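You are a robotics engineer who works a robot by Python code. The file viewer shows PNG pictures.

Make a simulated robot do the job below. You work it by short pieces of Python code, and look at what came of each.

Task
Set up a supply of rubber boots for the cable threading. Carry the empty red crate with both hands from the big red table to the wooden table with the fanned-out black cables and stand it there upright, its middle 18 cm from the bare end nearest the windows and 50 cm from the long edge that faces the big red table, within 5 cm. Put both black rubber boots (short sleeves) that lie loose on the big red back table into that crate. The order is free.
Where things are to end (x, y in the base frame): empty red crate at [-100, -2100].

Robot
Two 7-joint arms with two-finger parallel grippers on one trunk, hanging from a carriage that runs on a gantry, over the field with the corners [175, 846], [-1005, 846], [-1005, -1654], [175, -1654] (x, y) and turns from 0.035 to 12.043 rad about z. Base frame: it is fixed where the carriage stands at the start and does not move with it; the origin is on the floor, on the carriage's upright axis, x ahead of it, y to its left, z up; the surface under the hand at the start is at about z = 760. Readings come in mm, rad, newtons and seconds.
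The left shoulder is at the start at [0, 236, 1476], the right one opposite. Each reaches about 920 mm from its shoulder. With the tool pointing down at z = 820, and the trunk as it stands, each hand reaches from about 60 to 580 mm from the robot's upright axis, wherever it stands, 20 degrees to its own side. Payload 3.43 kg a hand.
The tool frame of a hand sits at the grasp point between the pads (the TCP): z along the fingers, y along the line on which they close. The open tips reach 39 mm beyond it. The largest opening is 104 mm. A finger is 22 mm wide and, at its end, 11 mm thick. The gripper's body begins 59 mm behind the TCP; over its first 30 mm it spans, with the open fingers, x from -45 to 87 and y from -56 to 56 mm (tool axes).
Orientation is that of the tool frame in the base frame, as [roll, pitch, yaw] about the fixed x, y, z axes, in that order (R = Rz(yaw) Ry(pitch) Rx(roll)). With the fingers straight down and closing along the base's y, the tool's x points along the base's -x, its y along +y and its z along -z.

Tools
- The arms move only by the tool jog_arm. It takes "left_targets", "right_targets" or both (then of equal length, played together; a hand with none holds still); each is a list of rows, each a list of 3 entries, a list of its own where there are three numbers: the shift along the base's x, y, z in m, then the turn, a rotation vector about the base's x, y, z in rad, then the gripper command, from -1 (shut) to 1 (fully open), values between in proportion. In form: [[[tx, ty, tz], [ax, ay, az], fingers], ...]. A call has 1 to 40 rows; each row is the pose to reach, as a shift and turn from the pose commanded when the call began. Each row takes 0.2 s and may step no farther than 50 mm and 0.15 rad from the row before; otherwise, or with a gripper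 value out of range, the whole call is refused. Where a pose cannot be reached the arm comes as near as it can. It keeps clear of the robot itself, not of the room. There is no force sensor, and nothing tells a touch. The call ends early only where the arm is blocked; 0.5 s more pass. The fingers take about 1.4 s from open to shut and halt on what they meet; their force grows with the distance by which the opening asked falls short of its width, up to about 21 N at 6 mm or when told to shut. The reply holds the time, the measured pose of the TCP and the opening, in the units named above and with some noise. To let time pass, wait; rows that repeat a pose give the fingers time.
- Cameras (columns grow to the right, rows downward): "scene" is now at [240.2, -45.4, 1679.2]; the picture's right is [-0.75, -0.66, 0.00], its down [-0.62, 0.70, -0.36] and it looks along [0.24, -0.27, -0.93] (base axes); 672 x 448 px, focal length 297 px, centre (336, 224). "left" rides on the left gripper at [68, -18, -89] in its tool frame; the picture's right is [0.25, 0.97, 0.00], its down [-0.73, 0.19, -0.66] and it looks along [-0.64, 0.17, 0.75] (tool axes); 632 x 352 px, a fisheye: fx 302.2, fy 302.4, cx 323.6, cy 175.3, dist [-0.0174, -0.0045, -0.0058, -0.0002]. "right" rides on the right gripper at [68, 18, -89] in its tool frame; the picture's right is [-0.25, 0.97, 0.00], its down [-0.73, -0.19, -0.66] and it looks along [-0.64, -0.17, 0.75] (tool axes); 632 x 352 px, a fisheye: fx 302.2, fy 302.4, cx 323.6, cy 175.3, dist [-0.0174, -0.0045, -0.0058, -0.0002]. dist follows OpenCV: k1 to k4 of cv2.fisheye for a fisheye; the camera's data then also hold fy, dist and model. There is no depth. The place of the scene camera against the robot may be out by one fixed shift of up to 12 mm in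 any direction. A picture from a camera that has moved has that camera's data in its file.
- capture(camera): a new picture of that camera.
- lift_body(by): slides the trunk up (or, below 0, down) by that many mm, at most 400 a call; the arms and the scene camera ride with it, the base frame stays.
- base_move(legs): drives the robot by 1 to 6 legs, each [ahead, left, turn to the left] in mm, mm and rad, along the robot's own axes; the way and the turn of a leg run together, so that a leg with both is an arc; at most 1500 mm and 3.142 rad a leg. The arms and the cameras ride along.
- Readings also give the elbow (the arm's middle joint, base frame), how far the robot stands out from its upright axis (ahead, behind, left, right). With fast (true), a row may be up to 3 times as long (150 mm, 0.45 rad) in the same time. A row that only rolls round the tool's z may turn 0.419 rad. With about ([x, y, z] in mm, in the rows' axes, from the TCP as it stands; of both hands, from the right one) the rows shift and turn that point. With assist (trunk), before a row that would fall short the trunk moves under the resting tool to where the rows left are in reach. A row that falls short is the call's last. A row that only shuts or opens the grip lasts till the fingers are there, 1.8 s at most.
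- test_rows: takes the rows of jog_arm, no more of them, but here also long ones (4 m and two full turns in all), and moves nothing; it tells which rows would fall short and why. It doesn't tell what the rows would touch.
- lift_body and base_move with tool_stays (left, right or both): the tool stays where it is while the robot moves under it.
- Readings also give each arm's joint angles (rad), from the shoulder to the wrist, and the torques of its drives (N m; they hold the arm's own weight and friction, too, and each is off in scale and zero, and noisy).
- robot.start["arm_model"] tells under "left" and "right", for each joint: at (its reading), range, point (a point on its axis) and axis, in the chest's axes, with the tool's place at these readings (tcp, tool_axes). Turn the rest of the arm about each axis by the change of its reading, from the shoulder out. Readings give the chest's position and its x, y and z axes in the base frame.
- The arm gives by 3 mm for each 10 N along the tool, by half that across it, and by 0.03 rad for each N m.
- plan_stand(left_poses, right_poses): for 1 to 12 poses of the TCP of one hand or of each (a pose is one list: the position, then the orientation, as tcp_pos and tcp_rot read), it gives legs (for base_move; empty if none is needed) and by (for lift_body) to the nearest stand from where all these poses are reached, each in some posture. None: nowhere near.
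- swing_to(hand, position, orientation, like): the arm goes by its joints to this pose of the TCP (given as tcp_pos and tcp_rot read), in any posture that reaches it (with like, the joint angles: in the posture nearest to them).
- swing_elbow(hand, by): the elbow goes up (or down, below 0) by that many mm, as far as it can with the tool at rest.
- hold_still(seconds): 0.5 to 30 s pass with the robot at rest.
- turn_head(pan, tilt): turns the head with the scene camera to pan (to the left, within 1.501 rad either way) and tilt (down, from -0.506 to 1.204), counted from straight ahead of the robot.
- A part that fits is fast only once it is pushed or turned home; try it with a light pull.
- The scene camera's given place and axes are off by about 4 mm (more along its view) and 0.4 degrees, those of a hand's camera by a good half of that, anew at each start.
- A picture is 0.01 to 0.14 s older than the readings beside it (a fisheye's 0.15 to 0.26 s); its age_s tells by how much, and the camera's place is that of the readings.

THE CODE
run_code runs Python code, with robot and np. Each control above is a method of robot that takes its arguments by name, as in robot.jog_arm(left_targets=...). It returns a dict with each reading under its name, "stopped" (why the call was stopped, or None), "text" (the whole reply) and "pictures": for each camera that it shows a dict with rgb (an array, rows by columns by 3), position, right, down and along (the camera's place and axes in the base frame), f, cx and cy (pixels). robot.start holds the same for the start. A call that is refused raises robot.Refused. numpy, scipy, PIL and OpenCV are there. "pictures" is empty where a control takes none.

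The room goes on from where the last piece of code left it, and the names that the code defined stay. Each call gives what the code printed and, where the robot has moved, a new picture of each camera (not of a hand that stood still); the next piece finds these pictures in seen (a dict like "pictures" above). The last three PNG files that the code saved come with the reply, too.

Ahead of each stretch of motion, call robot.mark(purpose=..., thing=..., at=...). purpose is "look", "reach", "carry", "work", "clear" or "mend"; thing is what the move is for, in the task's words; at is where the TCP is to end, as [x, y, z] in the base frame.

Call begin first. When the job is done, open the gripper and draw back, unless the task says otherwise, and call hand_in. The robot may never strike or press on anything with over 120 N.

Request:
begin()

```text
The code runs in /workdir/runs/start0.
time_s: 0.0
left_tcp_pos: [475.2, -9.9, 1183.7]
left_tcp_rot: [3.141, 0.0, -3.141]
left_finger_gap: 104.0
left_joint angles: [-0.475, 0.199, 0.75, 1.11, 1.847, 2.861, 2.321]
left_joint torques: [-0.21, 19.22, 14.85, 9.2, 0.15, -0.03, 0.13]
left_elbow: [164.6, 150.0, 1254.9]
right_tcp_pos: [326.3, -414.5, 1204.1]
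right_tcp_rot: [-3.14, -0.001, 3.141]
right_finger_gap: 104.0
right_joint angles: [0.499, -0.812, 1.578, 1.293, 1.847, 2.861, 1.349]
right_joint torques: [1.11, 7.43, 15.43, 8.31, 0.03, -0.1, 0.16]
right_elbow: [18.2, -243.1, 1276.6]
trunk travel left (down, up): [-490.0, 150.0]
robot x, y, heading: [3.7, 0.0, 0.001]
stands out: [540.0, 193.0, 331.0, 480.0]
chest position: [-2.5, 0.8, 1476.1]
chest axes: [[1.0, 0.0, 0.0], [0.0, 1.0, 0.0], [0.0, 0.0, 1.0]]
head pan, tilt: [-0.846, 1.201]
at 0 s; pictures: scene, right, left
```

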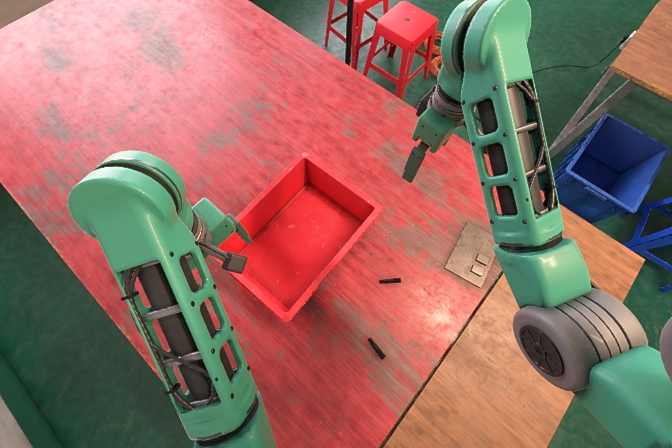

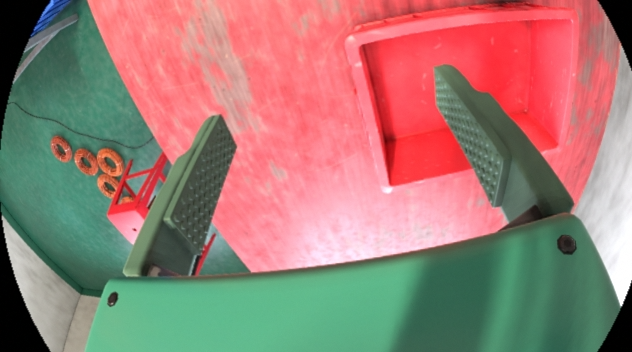

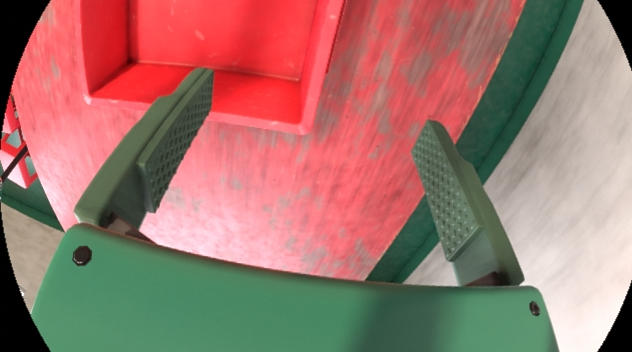

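```python
import json, PIL.Image as I
s=robot.start
for k,v in s.items():
    if k not in('pictures','text'): print(k, v)
for c,p in s['pictures'].items():
    print(c,{k:v for k,v in p.items() if k!='rgb'})
    I.fromarray(p['rgb']).save(f'start_{c}.png')
im=I.fromarray(s['pictures']['scene']['rgb']).resize((672*2,448*2),I.LANCZOS); im.save('big.png')
print([m for m in dir(robot) if not m.startswith('_')])
```

```text
stopped None
time_s 0.0
left_tcp_pos [475.2, -9.9, 1183.7]
left_tcp_rot [3.141, 0.0, -3.141]
left_finger_gap 104.0
left_joint angles [-0.475, 0.199, 0.75, 1.11, 1.847, 2.861, 2.321]
left_joint torques [-0.21, 19.22, 14.85, 9.2, 0.15, -0.03, 0.13]
left_elbow [164.6, 150.0, 1254.9]
right_tcp_pos [326.3, -414.5, 1204.1]
right_tcp_rot [-3.14, -0.001, 3.141]
right_finger_gap 104.0
right_joint angles [0.499, -0.812, 1.578, 1.293, 1.847, 2.861, 1.349]
right_joint torques [1.11, 7.43, 15.43, 8.31, 0.03, -0.1, 0.16]
right_elbow [18.2, -243.1, 1276.6]
trunk travel left (down, up) [-490.0, 150.0]
robot x, y, heading [3.7, 0.0, 0.001]
stands out [540.0, 193.0, 331.0, 480.0]
chest position [-2.5, 0.8, 1476.1]
chest axes [[1.0, 0.0, 0.0], [0.0, 1.0, 0.0], [0.0, 0.0, 1.0]]
head pan, tilt [-0.846, 1.201]
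arm_model {'left': {'at': [-0.47508, 0.19967, 0.75067, 1.10985, 1.84691, 2.8599, 2.32181], 'range': [[-1.8675, 1.8675], [-1.15192, 2.16421], [-0.45379, 1.65806], [0.03491, 2.56563], [-2.86234, 2.86234], [-2.86234, 2.86234], [-3.00197, 3.00197]], 'point': [[0.0, 235.9, 102.8], [0.0, 235.9, 0.0], [28.5, 221.2, -158.5], [164.9, 151.1, -222.0], [275.2, 94.4, -198.4], [476.2, -9.0, -78.0], [476.2, -9.0, -148.0]], 'axis': [[0.0, 0.0, 1.0], [-0.4573, -0.8893, 0.0], [-0.4573, -0.8893, 0.0], [-0.4573, -0.8893, 0.0], [-0.7849, 0.4037, -0.4701], [-0.6329, 0.591, 0.5002], [0.0, 0.0, 1.0]], 'slides': [False, False, False, False, False, False, False], 'tcp': [476.2, -9.0, -292.5], 'tool_axes': [[-1.0, 0.0001, 0.0], [0.0001, 1.0, 0.0], [0.0, 0.0, -1.0]]}, 'right': {'at': [0.49847, -0.81158, 1.57795, 1.29399, 1.84708, 2.8599, 1.34879], 'range': [[-1.8675, 1.8675], [-1.15192, 2.16421], [-0.45379, 1.65806], [0.03491, 2.56563], [-2.86234, 2.86234], [-2.86234, 2.86234], [-3.00197, 3.00197]], 'point': [[0.0, -235.9, 102.8], [0.0, -235.9, 0.0], [-103.0, -179.8, -111.3], [19.2, -246.4, -201.7], [128.1, -305.7, -178.2], [326.6, -413.7, -57.7], [326.7, -413.7, -127.7]], 'axis': [[0.0, 0.0, -1.0], [-0.4781, -0.8783, 0.0], [-0.4781, -0.8783, 0.0], [-0.4781, -0.8783, 0.0], [0.7751, -0.4219, 0.4704], [0.8448, -0.1908, -0.4999], [0.0003, 0.0, -1.0]], 'slides': [False, False, False, False, False, False, False], 'tcp': [326.7, -413.7, -272.2], 'tool_axes': [[-1.0, 0.0002, -0.0003], [0.0002, 1.0, 0.0], [0.0003, 0.0, -1.0]]}}
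scene {'position': array([ 240.2,  -45.4, 1679.2]), 'right': array([-0.749 , -0.6626,  0.    ]), 'down': array([-0.6176,  0.6981, -0.3624]), 'along': array([ 0.2401, -0.2714, -0.932 ]), 'f': 297.3, 'cx': 336.0, 'cy': 224.0, 'age_s': 0.017}
right {'position': array([ 258.5, -397. , 1292.5]), 'right': array([2.538e-01, 9.673e-01, 6.000e-04]), 'down': array([ 0.7291, -0.1917,  0.6571]), 'along': array([ 0.6357, -0.1663, -0.7539]), 'f': 302.2, 'cx': 323.6, 'cy': 175.3, 'fy': 302.4, 'dist': array([-0.0174, -0.0045, -0.0058, -0.0002]), 'model': 'fisheye', 'age_s': 0.176}
left {'position': array([ 409.4,  -26.1, 1272.9]), 'right': array([-0.2543,  0.9671,  0.0012]), 'down': array([0.7293, 0.1909, 0.6571]), 'along': array([ 0.6353,  0.1679, -0.7539]), 'f': 302.2, 'cx': 323.6, 'cy': 175.3, 'fy': 302.4, 'dist': array([-0.0174, -0.0045, -0.0058, -0.0002]), 'model': 'fisheye', 'age_s': 0.174}
['Refused', 'start']
at 0 s; pictures: start_right.png, start_left.png, big.png
```

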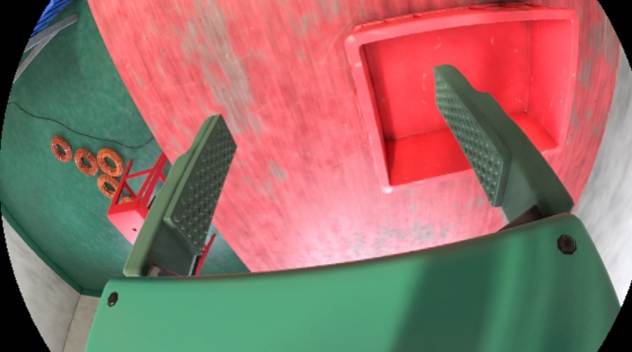

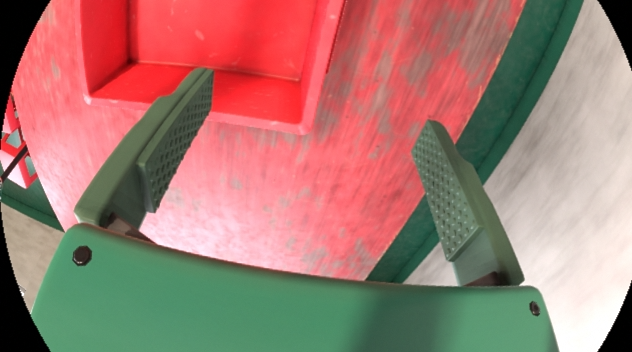

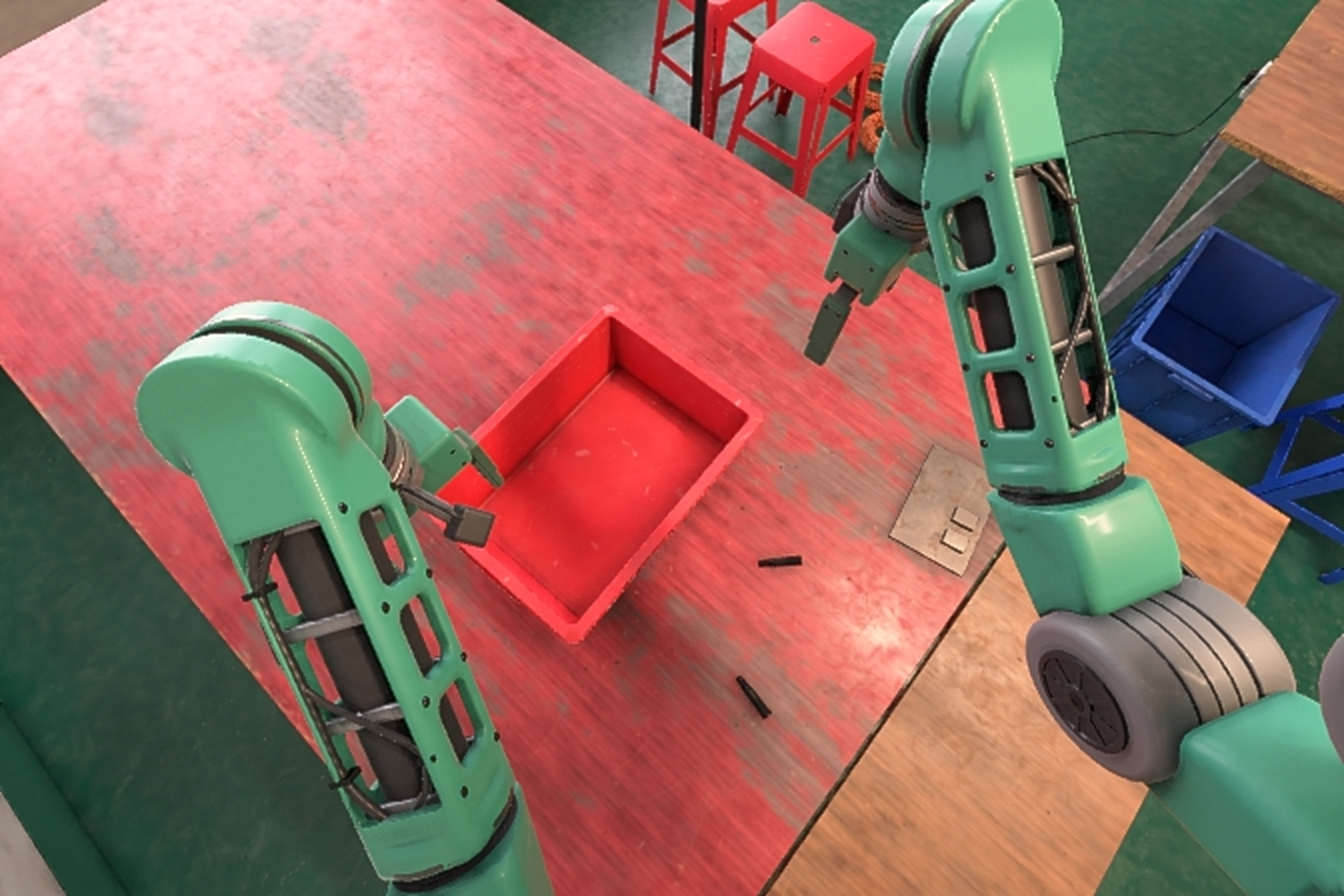

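```python
import cv2
from scipy.spatial.transform import Rotation as Ro
np.set_printoptions(precision=3,suppress=True,linewidth=160)
def ray(p,u,v):
    if p.get('model')=='fisheye':
        K=np.array([[p['f'],0,p['cx']],[0,p['fy'],p['cy']],[0,0,1.]])
        xd=(u-p['cx'])/p['f']; yd=(v-p['cy'])/p['fy']; td=np.hypot(xd,yd); t=td; k=p['dist']
        for _ in range(30):
            f=t*(1+k[0]*t**2+k[1]*t**4+k[2]*t**6+k[3]*t**8)-td
            df=1+3*k[0]*t**2+5*k[1]*t**4+7*k[2]*t**6+9*k[3]*t**8
            t-=f/df
        c=np.array([np.sin(t)*xd/max(td,1e-9),np.sin(t)*yd/max(td,1e-9),np.cos(t)])
    else:
        c=np.array([(u-p['cx'])/p['f'],(v-p['cy'])/p['f'],1.])
    d=c[0]*np.array(p['right'])+c[1]*np.array(p['down'])+c[2]*np.array(p['along'])
    return np.array(p['position'],float),d/np.linalg.norm(d)
def onz(p,u,v,z):
    o,d=ray(p,u,v); return o+d*(z-o[2])/d[2]
def proj(p,X):
    d=np.array(X,float)-p['position']; c=np.array([d@p['right'],d@p['down'],d@p['along']])
    if p.get('model')=='fisheye':
        r=np.hypot(c[0],c[1]); t=np.arctan2(r,c[2]); k=p['dist']
        td=t*(1+k[0]*t**2+k[1]*t**4+k[2]*t**6+k[3]*t**8)
        return np.array([p['cx']+p['f']*td*c[0]/r,p['cy']+p['fy']*td*c[1]/r])
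    return np.array([p['cx']+p['f']*c[0]/c[2],p['cy']+p['f']*c[1]/c[2]])
def tri(obs):
    A=np.zeros((3,3));b=np.zeros(3);R=[]
    for p,u,v in obs:
        o,d=ray(p,u,v);M=np.eye(3)-np.outer(d,d);A+=M;b+=M@o;R.append((o,M))
    X=np.linalg.solve(A,b); return X,[float(np.linalg.norm(M@(X-o))) for o,M in R]
def crop(p,box,s,name,grid=10,marks=()):
    x0,y0,x1,y1=box
    im=cv2.resize(np.ascontiguousarray(p['rgb'][y0:y1,x0:x1]),None,fx=s,fy=s,interpolation=cv2.INTER_CUBIC)
    if grid:
        for x in range((x0//grid+1)*grid,x1,grid):
            X=int((x-x0+.5)*s); cv2.line(im,(X,0),(X,8),(255,255,0),1)
            if x%(grid*2)==0: cv2.putText(im,str(x),(X-12,20),0,.4,(255,255,0),1)
        for y in range((y0//grid+1)*grid,y1,grid):
            Y=int((y-y0+.5)*s); cv2.line(im,(0,Y),(8,Y),(255,255,0),1)
            if y%(grid*2)==0: cv2.putText(im,str(y),(10,Y+4),0,.4,(255,255,0),1)
    for m in marks:
        cv2.circle(im,(int((m[0]-x0+.5)*s),int((m[1]-y0+.5)*s)),3,(0,255,255),1)
    I.fromarray(im).save(name)
S0=robot.start['pictures']; sc=S0['scene']
crop(sc,(200,140,420,380),5,'c1.png')
crop(S0['right'],(330,0,600,210),4,'c2.png')
crop(S0['left'],(60,0,370,160),4,'c3.png')
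for n,uv in dict(b1a=(379.5,281.5),b1b=(401,280),b2a=(369.5,339),b2b=(384,358)).items(): print(n,onz(sc,*uv,765))
for uv in [(249,0),(460,140),(0,182),(160,370),(500,272),(383,446),(644,259),(560,205),(0,28)]: print(uv,onz(sc,*uv,760))
```

```text
b1a [ 250.29  -258.267  765.   ]
b1b [ 203.651 -305.67   765.   ]
b2a [ 169.264 -110.225  765.   ]
b2b [107.332 -98.59  765.   ]
(249, 0) [1529.983 -887.225  760.   ]
(460, 140) [ 353.437 -870.862  760.   ]
(0, 182) [1465.219  349.944  760.   ]
(160, 370) [555.063 338.59  760.   ]
(500, 272) [ -12.946 -531.861  760.   ]
(383, 446) [-19.28   65.532 760.   ]
(644, 259) [-333.734 -871.232  760.   ]
(560, 205) [ -47.809 -869.943  760.   ]
(0, 28) [2221.302  -22.565  760.   ]
at 0 s; pictures: c1.png, c2.png, c3.png
```

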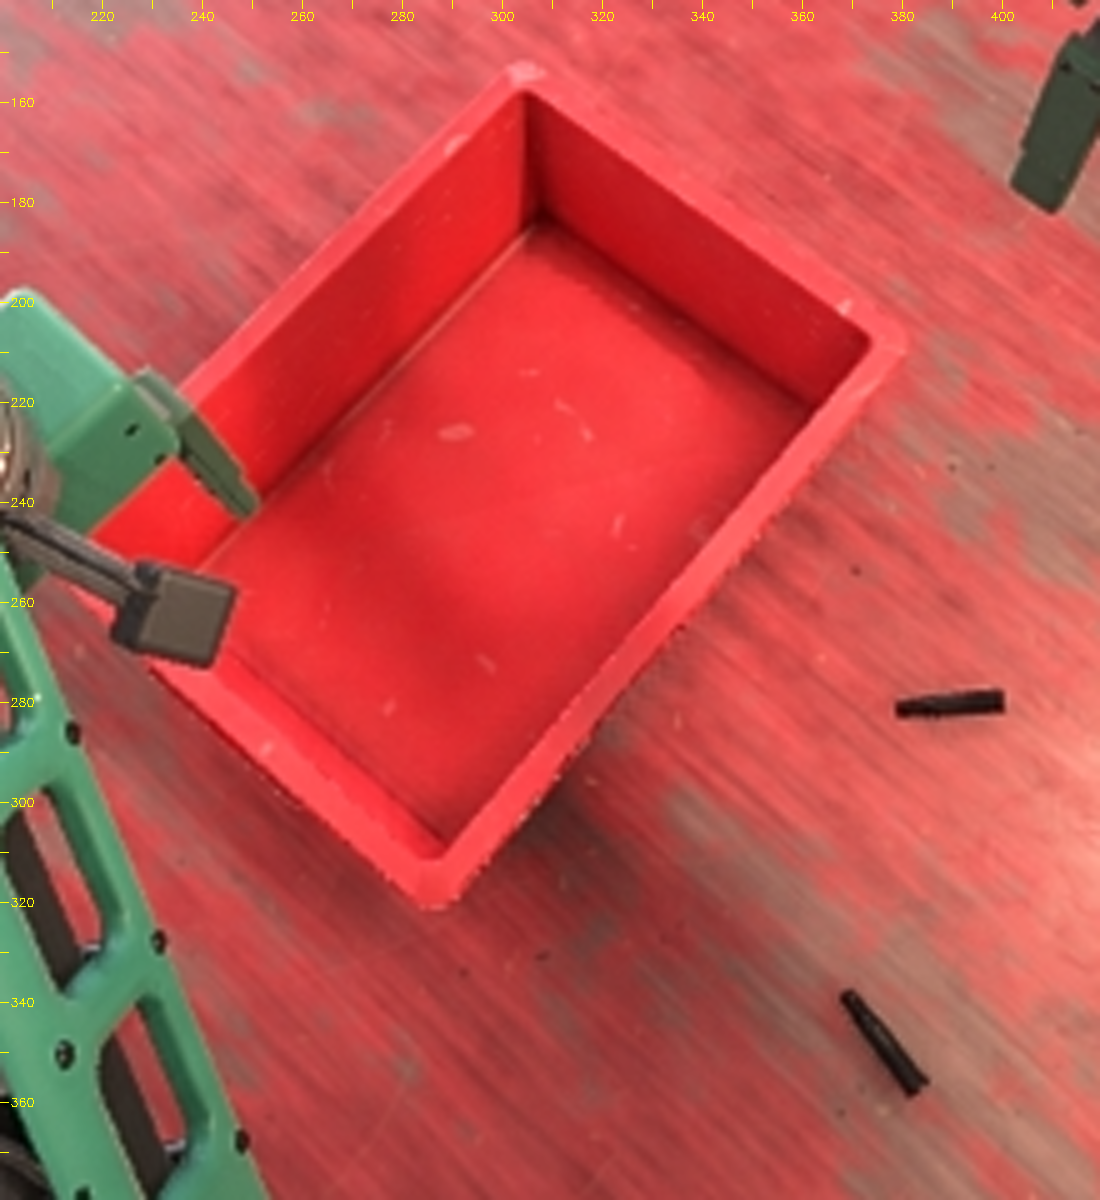

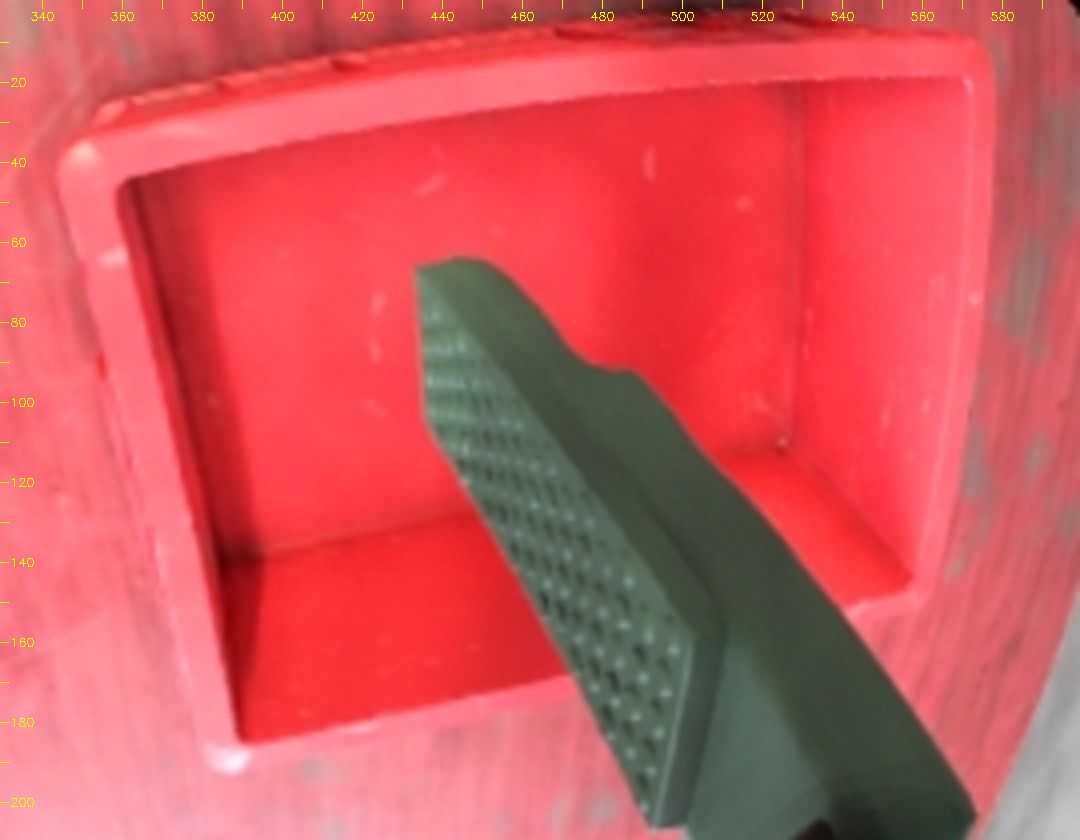

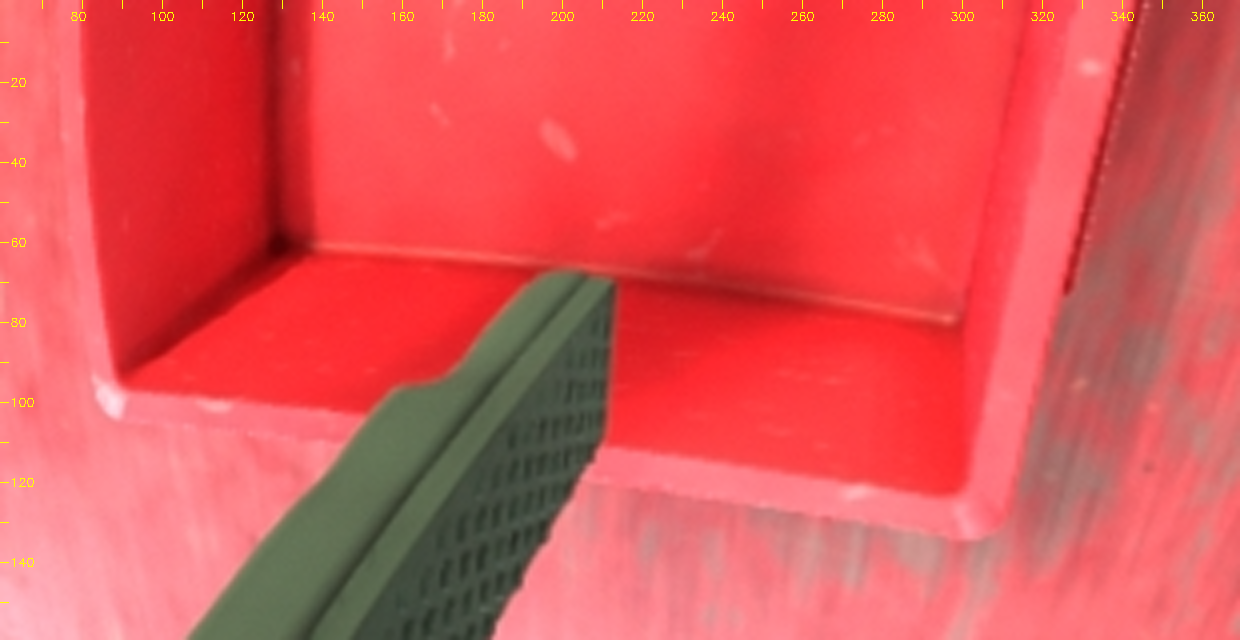

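```python
L0,R0=S0['left'],S0['right']
print('A in',tri([(sc,304.5,157.5),(R0,389.5,185),(L0,88.5,94)]))
print('B in',tri([(sc,373.5,208),(R0,359,44.5)]))
print('C in',tri([(sc,286,311.5),(R0,572,18.5)]))
print('D in',tri([(R0,558,145),(L0,300.5,123.5)]))
print('A floor',tri([(sc,308,184),(L0,128,61)]))
print('D floor',tri([(R0,526,110),(L0,299,80)]))
print('spot',tri([(sc,290.5,226),(L0,199,34.5)]))
for z in (890,900,910):
  print(z)
  for n,uv in dict(Ai=(304.5,157.5),Bi=(373.5,208),Ci=(286,311.5),Ao=(304,150.5),Bo=(382.5,208),Co=(286,323.5)).items(): print(' ',n,onz(sc,*uv,z))
print(robot.plan_stand(left_poses=[[138,-104,775,np.pi,0,np.pi]]))
print(robot.plan_stand(right_poses=[[227,-282,775,np.pi,0,np.pi]]))
```

```text
A in (array([ 656.619, -375.319,  891.508]), [6.32871767841896, 4.66831177684129, 3.0626597212984663])
B in (array([ 388.176, -381.31 ,  893.476]), [6.107337840398765, 6.107337840398867])
C in (array([374.378, -10.643, 896.489]), [4.659870170218194, 4.65987017021812])
D in (array([639.663,   0.468, 892.638]), [1.141553465573521, 1.1415534655734525])
A floor (array([ 635.367, -350.711,  788.554]), [1.710539458638603, 1.7105394586383078])
D floor (array([626.852, -13.748, 768.249]), [0.2029679474300318, 0.20296794743003155])
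spot (array([ 570.835, -201.924,  788.305]), [3.4799688538622195, 3.479968853862283])
890
  Ai [ 664.603 -376.819  890.   ]
  Bi [ 394.895 -384.906  890.   ]
  Ci [380.234 -10.83  890.   ]
  Ao [ 683.705 -394.531  890.   ]
  Bo [ 375.284 -402.255  890.   ]
  Co [359.611   9.803 890.   ]
900
  Ai [ 659.226 -372.62   900.   ]
  Bi [ 392.934 -380.604  900.   ]
  Ci [378.46  -11.268 900.   ]
  Ao [ 678.086 -390.107  900.   ]
  Bo [ 373.573 -397.733  900.   ]
  Co [358.098   9.104 900.   ]
910
  Ai [ 653.848 -368.42   910.   ]
  Bi [ 390.974 -376.303  910.   ]
  Ci [376.685 -11.706 910.   ]
  Ao [ 672.466 -385.683  910.   ]
  Bo [ 371.861 -393.211  910.   ]
  Co [356.585   8.404 910.   ]
{'stopped': None, 'text': 'legs: []\nby: -100.0', 'legs': [], 'by': -100.0, 'pictures': {}}
{'stopped': None, 'text': 'legs: []\nby: 0.0', 'legs': [], 'by': 0.0, 'pictures': {}}
at 0 s; pictures: scene
```

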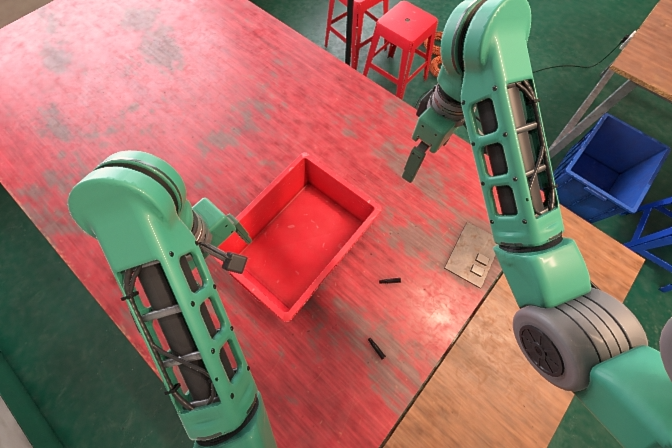

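```python
robot.mark(purpose='look',thing='wooden table with the fanned-out black cables',at=[326,-414,1204])
r=robot.turn_head(pan=-1.5,tilt=0.62)
print(r['text'])
S1=robot.capture(camera='scene')['pictures']['scene']
print({k:v for k,v in S1.items() if k!='rgb'})
crop(S1,(0,0,672,448),2,'c1.png',grid=20,marks=[proj(S1,[-100,-2100,760])])
```

```text
time_s: 1.4
left_tcp_pos: [475.2, -9.9, 1183.7]
left_tcp_rot: [3.141, 0.0, -3.141]
left_finger_gap: 104.0
left_joint angles: [-0.475, 0.199, 0.75, 1.11, 1.847, 2.861, 2.321]
left_joint torques: [-0.24, 19.23, 14.56, 9.24, 0.22, -0.06, 0.17]
left_elbow: [164.6, 150.0, 1254.9]
right_tcp_pos: [326.3, -414.5, 1204.1]
right_tcp_rot: [-3.14, -0.001, 3.141]
right_finger_gap: 104.0
right_joint angles: [0.499, -0.812, 1.578, 1.293, 1.847, 2.861, 1.349]
right_joint torques: [0.91, 7.55, 15.18, 8.55, 0.01, -0.05, 0.13]
right_elbow: [18.2, -243.1, 1276.6]
trunk travel left (down, up): [-490.0, 150.0]
robot x, y, heading: [3.7, 0.0, 0.001]
stands out: [540.0, 193.0, 331.0, 480.0]
chest position: [-2.5, 0.8, 1476.1]
chest axes: [[1.0, 0.0, 0.0], [0.0, 1.0, 0.0], [0.0, 0.0, 1.0]]
head pan, tilt: [-1.497, 0.621]
{'position': array([ 207.1,  -98.2, 1726.6]), 'right': array([-0.997, -0.073,  0.   ]), 'down': array([-0.043,  0.581, -0.813]), 'along': array([ 0.059, -0.811, -0.583]), 'f': 297.3, 'cx': 336.0, 'cy': 224.0, 'age_s': 0.03}
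at 1 s; pictures: scene, c1.png
```

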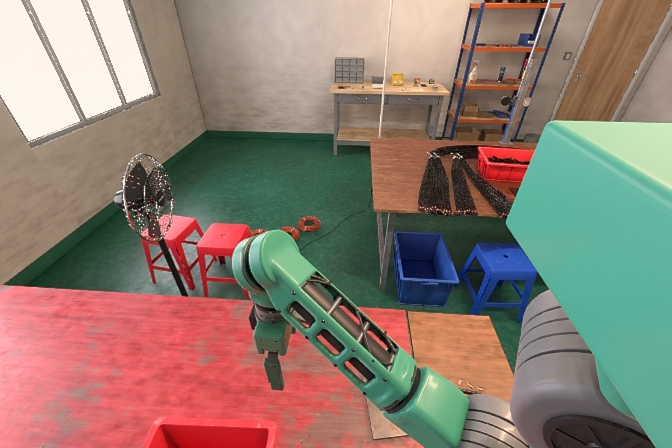

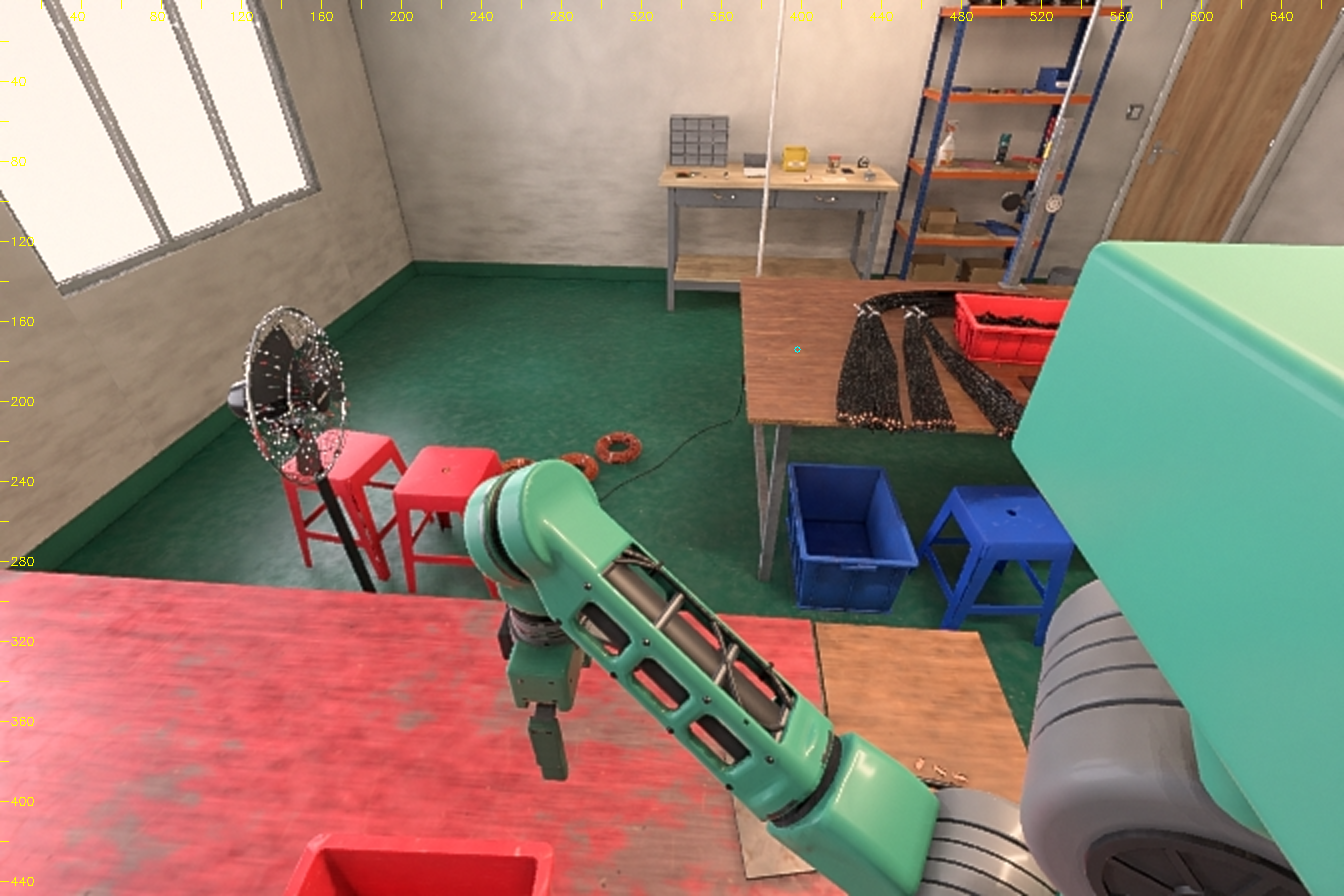

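```python
crop(S1,(350,110,550,240),6,'c1.png',grid=10,marks=[proj(S1,[-100,-2100,760])])
print('corner',tri([(S1,373.5,211),(sc,610.5,67)]))
for n,uv in dict(nearcorner=(373.5,210),farcorner=(370,139.5),nearedge=(500,216),cab1=(418,205),cab2=(419,185),cab3=(424,165),cab4=(428,155),cab5=(436,147),redc=(406,310),woodc=(489,316)).items(): print(n,onz(S1,*uv,760))
for n,uv in dict(pole=(380,137),pole2=(504,143)).items(): print(n,onz(S1,*uv,760))
crop(sc,(540,0,672,130),6,'c2.png')
print('fan',tri([(S1,170,265),(sc,350,20)]))
```

```text
corner (array([  100.482, -1464.477,   841.077]), [2.580761881763939, 2.580761881763744])
nearcorner [   92.739 -1603.049   760.   ]
farcorner [   90.096 -2804.724   760.   ]
nearedge [ -637.03  -1592.432   760.   ]
cab1 [ -180.863 -1679.555   760.   ]
cab2 [ -226.434 -1941.13    760.   ]
cab3 [ -314.628 -2272.876   760.   ]
cab4 [ -380.258 -2474.196   760.   ]
cab5 [ -481.547 -2659.625   760.   ]
redc [ -14.848 -878.313  760.   ]
woodc [-334.164 -873.034  760.   ]
pole [   -5.301 -2878.994   760.   ]
pole2 [-1111.557 -2802.893   760.   ]
fan (array([ 869.177, -837.305,  984.488]), [7.7879737157462445, 7.78797371574648])
at 1 s; pictures: c1.png, c2.png
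```

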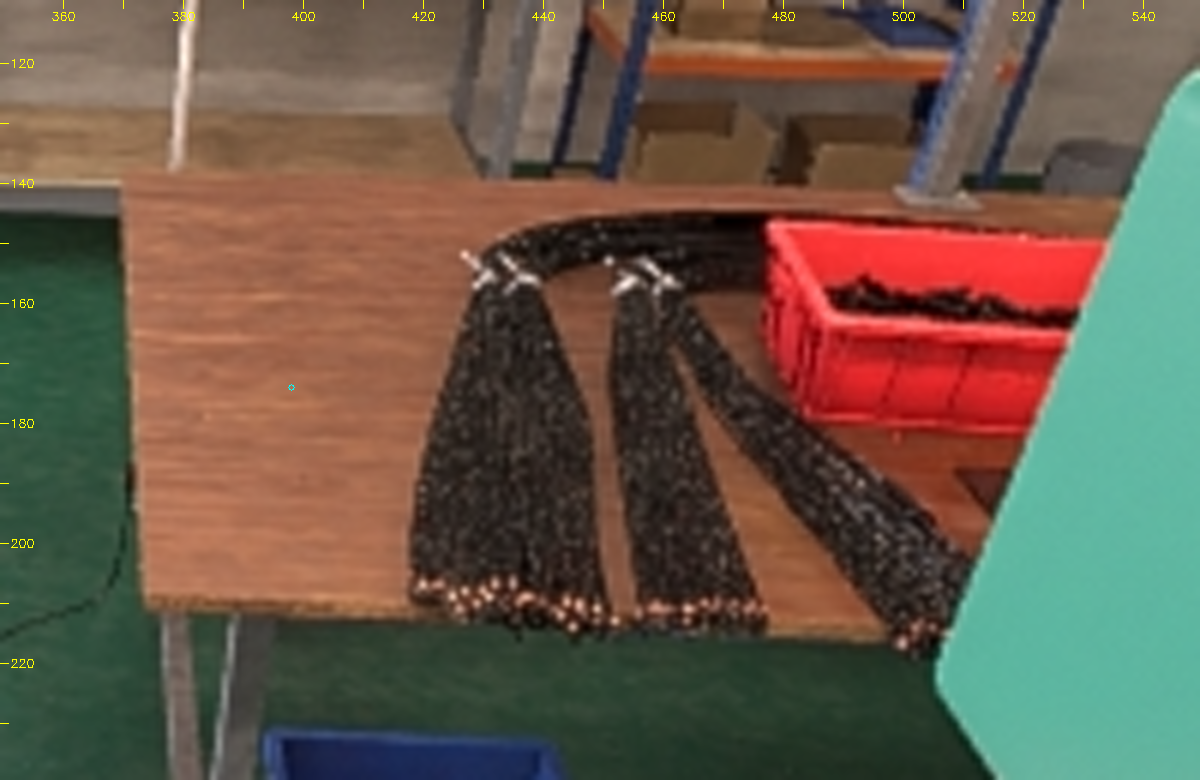

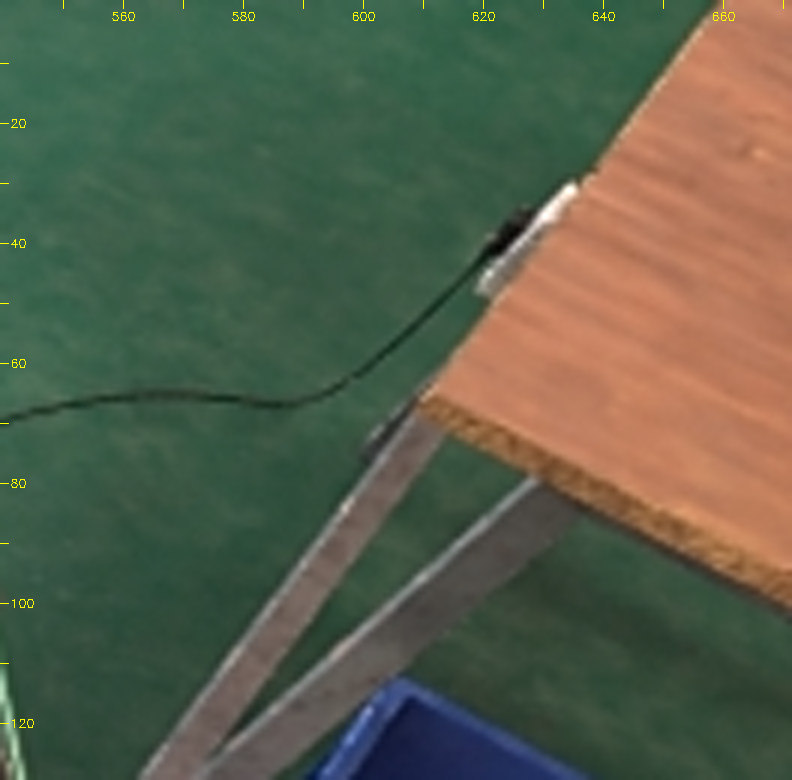

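```python
from scipy.optimize import least_squares
AM=robot.start['arm_model']
def fk(h,q):
    m=AM[h]; R=np.eye(3); t=np.zeros(3); pts=[]
    for i in range(7):
        a=np.array(m['axis'][i]); a=a/np.linalg.norm(a); p=np.array(m['point'][i])
        pts.append(R@p+t)
        Ri=Ro.from_rotvec(a*(q[i]-m['at'][i])).as_matrix()
        t=R@(p-Ri@p)+t; R=R@Ri
    return R@np.array(m['tcp'])+t, R@np.array(m['tool_axes']).T, np.array(pts)
def Rdown(yaw): return Ro.from_euler('z',yaw).as_matrix()@np.diag([-1.,1,-1])
def ik(h,P,R,q0=None):
    m=AM[h]; q0=np.array(m['at'] if q0 is None else q0); rg=np.array(m['range'])
    q0=np.clip(q0,rg[:,0]+1e-3,rg[:,1]-1e-3)
    def f(q):
        p,Rq,_=fk(h,q); return np.r_[(p-P),300*Ro.from_matrix(Rq@R.T).as_rotvec(),1.0*(q-q0)]
    s=least_squares(f,q0,bounds=(rg[:,0],rg[:,1])); e=f(s.x)
    return s.x,np.linalg.norm(e[:3]),np.linalg.norm(e[3:6])/300
def chk(h,P,yaw,base,dz,q0=None):
    c=np.array([base[0]-6,base[1],1476+dz]); Rb=Ro.from_euler('z',base[2]).as_matrix()
    q,e,a=ik(h,Rb.T@(np.array(P)-c),Rb.T@Rdown(yaw),q0)
    return q,round(e,1),round(a,3),Rb@fk(h,q)[2][3]+c
for base,dz in [((0,0,0),-150),((-50,-190,0),-150),((-100,-190,0),-200),((0,-100,0),-150)]:
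    print(base,dz)
    for h,P,y in [('left',(138,-104,801),-.185),('right',(227,-282,801),.79),('left',(480,-90,850),0),('right',(480,-290,850),0),('left',(510,5,885),.03),('right',(525,-388,885),.03)]:
        print('  ',h,P,*chk(h,P,y,base,dz))
for bx in (-400,-450,-500):
  for dz in (-150,-250):
    base=(bx,-1654,0.035);print(base,dz)
    for h,P,y in [('left',(-80,-1905,885),0),('right',(-80,-2295,885),0),('left',(-80,-1905,1000),0),('right',(-80,-2295,1000),0)]:
        print('  ',h,P,*chk(h,P,y,base,dz))
print(robot.plan_stand(left_poses=[[-80,-1905,885,np.pi,0,np.pi]],right_poses=[[-80,-2295,885,np.pi,0,np.pi]])['text'])
```

```text
(0, 0, 0) -150
   left (138, -104, 801) [-1.097  0.053 -0.227  1.97   2.196  2.48   3.002] 39.2 0.154 [  1.925 220.426 998.764]
   right (227, -282, 801) [ 0.195 -1.148  1.009  1.599  2.598  1.758  1.613] 0.0 0.0 [-136.098 -210.209 1094.346]
   left (480, -90, 850) [-0.582  0.675 -0.225  1.217  2.45   2.067  3.002] 7.2 0.027 [ 165.337  123.148 1070.43 ]
   right (480, -290, 850) [ 0.111 -0.152  0.875  0.933  2.461  2.035  2.35 ] 0.0 0.0 [ 103.915 -248.184 1069.802]
   left (510, 5, 885) [-0.421  0.331  0.391  1.009  2.396  2.148  2.847] 0.0 0.0 [ 165.136  159.322 1076.472]
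   right (525, -388, 885) [0.279 0.144 0.765 0.769 2.443 2.068 2.134] 0.0 0.0 [ 161.18  -283.836 1096.364]
(-50, -190, 0) -150
   left (138, -104, 801) [-0.658 -0.747  0.383  1.961  2.506  1.949  2.979] 0.0 0.0 [-160.731  126.807 1042.883]
   right (227, -282, 801) [-0.47  -0.843  1.005  1.378  2.548  1.866  2.228] 0.0 0.0 [-107.409 -452.085 1064.953]
   left (480, -90, 850) [-0.248  0.283  0.382  0.999  2.454  2.047  2.703] 0.0 0.0 [ 113.096    3.027 1066.608]
   right (480, -290, 850) [-0.248  0.18   0.673  0.754  2.5    1.961  2.748] 0.0 0.0 [ 113.929 -382.873 1088.773]
   left (510, 5, 885) [-0.072  0.332  0.408  0.983  2.402  2.138  2.505] 0.0 0.0 [ 133.014   32.242 1079.093]
   right (525, -388, 885) [-0.065  0.318  0.633  0.694  2.47   2.018  2.505] 0.0 0.0 [ 147.475 -412.68  1109.096]
(-100, -190, 0) -200
   left (138, -104, 801) [-0.551 -0.638  0.445  1.956  2.364  2.2    2.73 ] 0.0 0.0 [-183.101   93.256  980.176]
   right (227, -282, 801) [-0.408 -0.712  1.057  1.329  2.447  2.061  2.065] 0.0 0.0 [-120.366 -432.154 1014.197]
   left (480, -90, 850) [-0.228  0.502  0.336  0.859  2.426  2.097  2.654] 0.0 0.0 [ 111.403   -4.517 1054.035]
   right (480, -290, 850) [-0.228  0.428  0.566  0.655  2.466  2.025  2.694] 0.0 0.0 [ 111.417 -375.537 1072.296]
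   left (510, 5, 885) [-0.066  0.578  0.342  0.821  2.386  2.165  2.483] 0.0 0.0 [ 133.265   30.015 1072.532]
   right (525, -388, 885) [-0.06   0.614  0.474  0.576  2.455  2.046  2.485] 0.0 0.0 [ 147.225 -410.745 1101.899]
(0, -100, 0) -150
   left (138, -104, 801) [-0.931 -0.242 -0.227  2.202  2.349  2.28   3.002] 27.0 0.107 [ -52.822  198.787 1007.82 ]
   right (227, -282, 801) [-0.227 -1.124  0.981  1.613  2.592  1.772  2.03 ] 0.0 0.0 [-134.309 -365.621 1090.762]
   left (480, -90, 850) [-0.435  0.211  0.401  1.077  2.433  2.085  2.868] 0.0 0.0 [ 136.817   69.517 1057.087]
   right (480, -290, 850) [-0.094 -0.151  0.863  0.948  2.458  2.04   2.552] 0.0 0.0 [ 103.261 -325.632 1068.303]
   left (510, 5, 885) [-0.249  0.182  0.459  1.134  2.353  2.22   2.631] 0.0 0.0 [ 145.136   97.56  1059.739]
   right (525, -388, 885) [0.098 0.05  0.814 0.837 2.424 2.102 2.296] 0.0 0.0 [ 148.531 -351.112 1087.993]
(-400, -1654, 0.035) -150
   left (-80, -1905, 885) [-0.973  0.685 -0.228  1.375  2.173  2.487  3.002] 48.2 0.139 [ -291.684 -1585.463  1072.229]
   right (-80, -2295, 885) [ 0.941 -0.064  0.923  0.842  2.423  2.103  1.517] 0.0 0.0 [ -313.437 -1997.345  1087.593]
   left (-80, -1905, 1000) [-1.004  0.765 -0.188  1.417  2.034  2.652  3.002] 0.4 0.001 [ -283.136 -1609.109  1094.221]
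   right (-80, -2295, 1000) [ 0.941 -0.065  1.125  0.867  2.16   2.496  1.255] 0.0 0.0 [ -305.908 -2006.948  1118.394]
(-400, -1654, 0.035) -250
   left (-80, -1905, 885) [-1.001  0.767 -0.225  1.433  2.047  2.636  3.002] 6.8 0.018 [ -284.78  -1605.691   990.448]
   right (-80, -2295, 885) [ 0.941 -0.07   1.096  0.874  2.201  2.442  1.295] 0.0 0.0 [ -307.397 -2005.049  1013.114]
   left (-80, -1905, 1000) [-1.004  0.482  0.786  0.793  1.845  2.862  2.814] 0.0 0.0 [ -278.109 -1616.494  1070.293]
   right (-80, -2295, 1000) [ 0.941 -0.014  1.417  0.646  1.887  2.817  0.981] 0.0 0.0 [ -296.973 -2018.341  1074.357]
(-450, -1654, 0.035) -150
   left (-80, -1905, 885) [-0.902  0.765 -0.228  1.246  2.27   2.364  3.002] 51.0 0.146 [ -317.336 -1591.385  1089.732]
   right (-80, -2295, 885) [0.869 0.107 0.815 0.753 2.445 2.063 1.611] 0.0 0.0 [ -334.358 -2014.765  1097.51 ]
   left (-80, -1905, 1000) [-0.935  0.879 -0.225  1.289  2.116  2.552  3.002] 7.3 0.018 [ -307.168 -1616.014  1117.203]
   right (-80, -2295, 1000) [0.869 0.108 1.002 0.793 2.197 2.448 1.363] 0.0 0.0 [ -327.493 -2022.331  1127.074]
(-450, -1654, 0.035) -250
   left (-80, -1905, 885) [-0.932  0.86  -0.227  1.29   2.13   2.533  3.002] 13.2 0.033 [ -309.101 -1612.455  1012.471]
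   right (-80, -2295, 885) [0.869 0.102 0.978 0.796 2.235 2.396 1.401] 0.0 0.0 [ -328.996 -2020.675  1022.112]
   left (-80, -1905, 1000) [-0.938  0.716  0.439  0.899  1.872  2.833  2.775] 0.0 0.0 [ -297.488 -1629.485  1072.825]
   right (-80, -2295, 1000) [0.869 0.179 1.225 0.636 1.914 2.788 1.08 ] 0.0 0.0 [ -317.074 -2033.811  1077.268]
(-500, -1654, 0.035) -150
   left (-80, -1905, 885) [-0.837  0.854 -0.228  1.101  2.366  2.234  3.002] 55.8 0.159 [ -342.308 -1595.816  1110.853]
   right (-80, -2295, 885) [0.805 0.306 0.674 0.656 2.478 2.003 1.708] 0.0 0.0 [ -351.508 -2031.674  1112.842]
   left (-80, -1905, 1000) [-0.87   0.98  -0.227  1.13   2.202  2.441  3.002] 17.2 0.038 [ -331.493 -1620.039  1143.62 ]
   right (-80, -2295, 1000) [0.805 0.3   0.857 0.71  2.248 2.377 1.477] 0.0 0.0 [ -346.478 -2036.554  1140.752]
(-500, -1654, 0.035) -250
   left (-80, -1905, 885) [-0.867  0.959 -0.227  1.135  2.218  2.421  3.002] 22.5 0.052 [ -333.539 -1616.582  1037.879]
   right (-80, -2295, 885) [0.805 0.293 0.836 0.709 2.282 2.327 1.512] 0.0 0.0 [ -347.84  -2035.233  1036.06 ]
   left (-80, -1905, 1000) [-0.877  0.897  0.307  0.766  2.083  2.593  2.926] 0.0 0.0 [ -320.661 -1635.235  1102.268]
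   right (-80, -2295, 1000) [0.805 0.385 1.01  0.625 1.975 2.72  1.204] 0.0 0.0 [ -335.251 -2047.444  1084.815]
legs: None
by: None
at 1 s; pictures: scene
```

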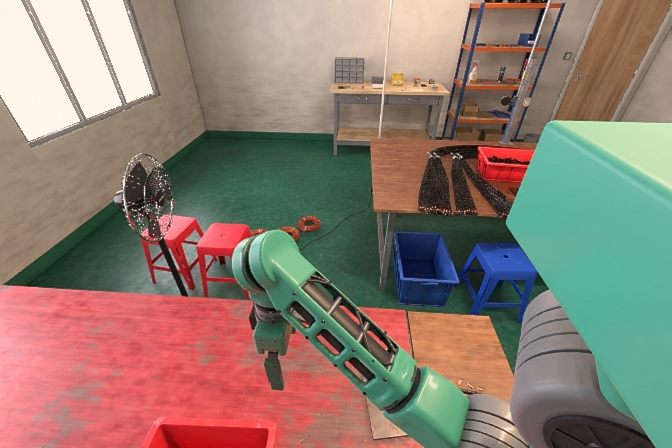

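```python
def rpy(yaw): return list(Ro.from_matrix(Rdown(yaw)).as_euler('xyz'))
PI=np.pi
for base,dz in [((4,0,0),-100),((4,0,0),-150),((4,0,0),-200)]:
    print(base,dz)
    for h,P,y in [('left',(138,-104,801),-.185-PI),('right',(227,-282,801),.79),('left',(138,-104,980),-.185-PI),('right',(227,-282,980),.79),('left',(480,-90,830),-PI),('right',(480,-290,830),0),('left',(510,5,885),.03-PI),('right',(525,-388,885),.03),('left',(324,-251,885),-PI),('right',(324,-641,885),0),('left',(324,-251,1000),-PI),('right',(324,-641,1000),0)]:
        q0=np.array(AM[h]['at']); 
        if h=='left': q0[6]-=2.5
        print('  ',h,P,*chk(h,P,y,base,dz,q0))
def ps(L,R): return robot.plan_stand(left_poses=[list(p)+rpy(y) for p,y in L],right_poses=[list(p)+rpy(y) for p,y in R])['text']
print(ps([((138,-104,801),-.185-PI)],[((227,-282,801),.79)]))
print(ps([((138,-104,801),-.185-PI),((480,-90,830),-PI),((510,5,885),-PI)],[((227,-282,801),.79),((480,-290,830),0),((525,-388,885),0)]))
for x in (280,324,380,430):
    print(x,ps([((x,-251,885),-PI),((x,-251,1000),-PI)],[((x,-641,885),0),((x,-641,1000),0)]))
```

```text
(4, 0, 0) -100
   left (138, -104, 801) [-1.18  -0.349  0.411  1.476  2.548  1.866  0.401] 0.0 0.0 [  -4.919  242.976 1064.999]
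   right (227, -282, 801) [ 0.199 -1.093  0.977  1.46   2.664  1.605  1.675] 0.0 0.0 [-124.453 -211.3   1136.708]
   left (138, -104, 980) [-1.18  -0.395  0.604  1.779  2.05   2.633 -0.097] 0.0 0.0 [   1.05   228.485 1076.319]
   right (227, -282, 980) [ 0.199 -1.152  0.961  1.994  2.323  2.266  1.335] 0.0 0.0 [-140.748 -208.016 1144.397]
   left (480, -90, 830) [-0.595  0.524  0.189  0.706  2.622  1.704  0.075] 0.0 0.0 [ 176.192  115.417 1138.26 ]
   right (480, -290, 830) [ 0.112 -0.101  0.76   0.837  2.576  1.806  2.465] 0.0 0.0 [ 109.648 -248.479 1110.29 ]
   left (510, 5, 885) [-0.424  0.327  0.363  0.92   2.497  1.967 -0.191] 0.0 0.0 [ 165.558  160.336 1122.046]
   right (525, -388, 885) [0.281 0.161 0.686 0.722 2.527 1.909 2.216] 0.0 0.0 [ 163.223 -283.635 1137.543]
   left (324, -251, 885) [-0.981  0.465  0.276  0.828  2.527  1.909  0.366] 0.0 0.0 [ 114.471   61.946 1137.505]
   right (324, -641, 885) [ 0.893 -0.002  0.813  0.778  2.513  1.937  1.62 ] 0.0 0.0 [  87.48  -347.154 1130.201]
   left (324, -251, 1000) [-0.981  0.422  0.433  0.984  2.281  2.329  0.12 ] 0.0 0.0 [ 116.427   59.027 1150.671]
   right (324, -641, 1000) [ 0.893 -0.05   1.018  0.863  2.291  2.314  1.398] 0.0 0.0 [  89.758 -349.986 1153.831]
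(4, 0, 0) -150
   left (138, -104, 801) [-1.18  -0.38   0.453  1.593  2.454  2.048  0.307] 0.0 0.0 [  -6.155  245.976 1017.286]
   right (227, -282, 801) [ 0.199 -1.152  0.991  1.62   2.599  1.757  1.61 ] 0.0 0.0 [-135.791 -209.017 1094.663]
   left (138, -104, 980) [-1.18  -0.512  0.908  1.665  1.845  2.862 -0.302] 0.0 0.0 [   4.713  219.594 1050.297]
   right (227, -282, 980) [ 0.199 -1.152  1.021  2.067  2.146  2.515  1.157] 0.0 0.0 [-130.992 -209.98  1095.069]
   left (480, -90, 830) [-0.595  0.442  0.295  0.826  2.532  1.899 -0.015] 0.0 0.0 [ 168.246  120.791 1085.218]
   right (480, -290, 830) [ 0.112 -0.157  0.852  0.917  2.495  1.971  2.383] 0.0 0.0 [ 104.54  -247.906 1066.254]
   left (510, 5, 885) [-0.424  0.297  0.44   0.993  2.397  2.147 -0.291] 0.0 0.0 [ 165.564  160.333 1076.873]
   right (525, -388, 885) [0.281 0.124 0.778 0.78  2.439 2.074 2.128] 0.0 0.0 [ 161.406 -283.111 1094.799]
   left (324, -251, 885) [-0.981  0.428  0.352  0.914  2.429  2.092  0.268] 0.0 0.0 [ 113.471   63.44  1090.332]
   right (324, -641, 885) [ 0.893 -0.038  0.908  0.828  2.426  2.098  1.533] 0.0 0.0 [  86.788 -346.295 1088.895]
   left (324, -251, 1000) [-0.981  0.439  0.497  1.003  2.14   2.521 -0.02 ] 0.0 0.0 [ 120.995   52.207 1113.842]
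   right (324, -641, 1000) [ 0.893 -0.038  1.106  0.855  2.165  2.489  1.272] 0.0 0.0 [  94.28  -355.606 1119.506]
(4, 0, 0) -200
   left (138, -104, 801) [-1.18  -0.392  0.494  1.69   2.335  2.247  0.189] 0.0 0.0 [ -5.088 243.386 969.505]
   right (227, -282, 801) [ 0.199 -1.152  0.947  1.798  2.509  1.944  1.521] 0.0 0.0 [-142.924 -207.58  1044.329]
   left (138, -104, 980) [-1.18  -0.744  1.388  1.416  1.845  2.862 -0.302] 0.0 0.0 [   4.713  219.594 1050.284]
   right (227, -282, 980) [ 0.199 -1.152  1.113  2.105  1.845  2.862  0.856] 1.4 0.005 [-116.188 -212.963 1047.249]
   left (480, -90, 830) [-0.595  0.401  0.376  0.909  2.436  2.08  -0.111] 0.0 0.0 [ 166.472  121.991 1038.262]
   right (480, -290, 830) [ 0.112 -0.185  0.927  0.984  2.4    2.141  2.289] 0.0 0.0 [ 104.503 -247.902 1023.316]
   left (510, 5, 885) [-0.424  0.289  0.515  1.035  2.282  2.328 -0.406] 0.0 0.0 [ 169.864  158.395 1035.832]
   right (525, -388, 885) [0.281 0.114 0.852 0.823 2.338 2.243 2.027] 0.0 0.0 [ 163.962 -283.849 1054.413]
   left (324, -251, 885) [-0.981  0.42   0.415  0.972  2.318  2.273  0.157] 0.0 0.0 [ 115.396   60.566 1047.646]
   right (324, -641, 885) [ 0.893 -0.05   0.993  0.859  2.325  2.263  1.432] 0.0 0.0 [  88.734 -348.714 1049.941]
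   left (324, -251, 1000) [-0.981  0.458  0.597  0.967  1.968  2.728 -0.193] 0.0 0.0 [ 126.354   44.206 1083.858]
   right (324, -641, 1000) [ 0.893 -0.015  1.221  0.794  2.022  2.666  1.129] 0.0 0.0 [  99.498 -362.089 1091.786]
legs: []
by: -100.0
legs: [[75.0, 0.0, 0.0]]
by: -200.0
280 legs: [[0.0, -75.0, 0.0]]
by: -100.0
324 legs: [[75.0, -75.0, 0.0]]
by: -100.0
380 legs: [[75.0, -75.0, 0.0]]
by: -200.0
430 legs: [[75.0, -150.0, 0.0]]
by: -100.0
at 1 s; pictures: scene
```

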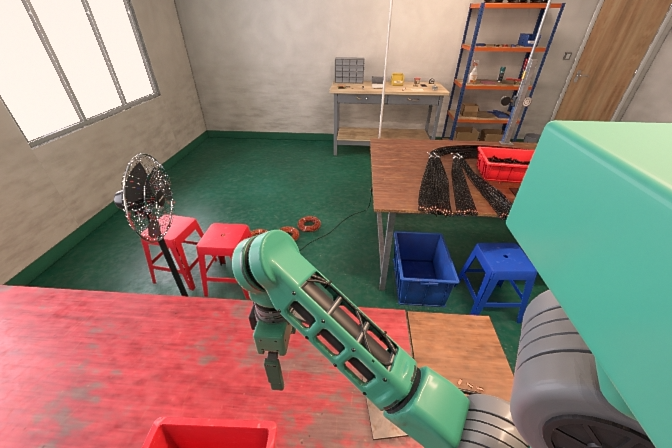

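```python
for x in (120,160,200,240):
    print(x,ps([((x,-251,885),-PI),((x,-251,1000),-PI)],[((x,-641,885),0),((x,-641,1000),0)]))
for x in (200,260,324):
  for h,P,y in [('left',(x,-251,885),-PI),('right',(x,-641,885),0)]:
    print(h,P,robot.plan_stand(**{h+'_poses':[list(P)+rpy(y)]})['text'].replace('\n',' '))
Lp=np.array(robot.start['left_tcp_pos']);Rp=np.array(robot.start['right_tcp_pos'])
def row(P0,P,dy,g): return [list((np.array(P,float)-P0)/1000),[0,0,dy],g]
for x in (240,324,380):
    t=robot.test_rows(left_targets=[row(Lp,(475,-10,1150),-1.5,1),row(Lp,(510,5,1100),-3.13,1),row(Lp,(x,-251,1100),-3.13,1),row(Lp,(x,-251,1035),-3.13,1)],
                  right_targets=[row(Rp,(400,-414,1150),0,1),row(Rp,(525,-388,1100),0,1),row(Rp,(x,-641,1100),0,1),row(Rp,(x,-641,1035),0,1)])
    print(x,t['text'])
```

```text
120 legs: [[0.0, -75.0, 0.0]]
by: 0.0
160 legs: [[75.0, -75.0, 0.0]]
by: 0.0
200 legs: [[0.0, -75.0, 0.0]]
by: -100.0
240 legs: [[0.0, -75.0, 0.0]]
by: -100.0
left (200, -251, 885) legs: [[0.0, -75.0, 0.0]] by: -100.0
right (200, -641, 885) legs: [] by: -100.0
left (260, -251, 885) legs: [[0.0, -75.0, 0.0]] by: -100.0
right (260, -641, 885) legs: [] by: -100.0
left (324, -251, 885) legs: [[75.0, -75.0, 0.0]] by: -100.0
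right (324, -641, 885) legs: [] by: -200.0
240 every row is in reach
324 every row is in reach
380 every row is in reach
at 1 s; pictures: scene
```

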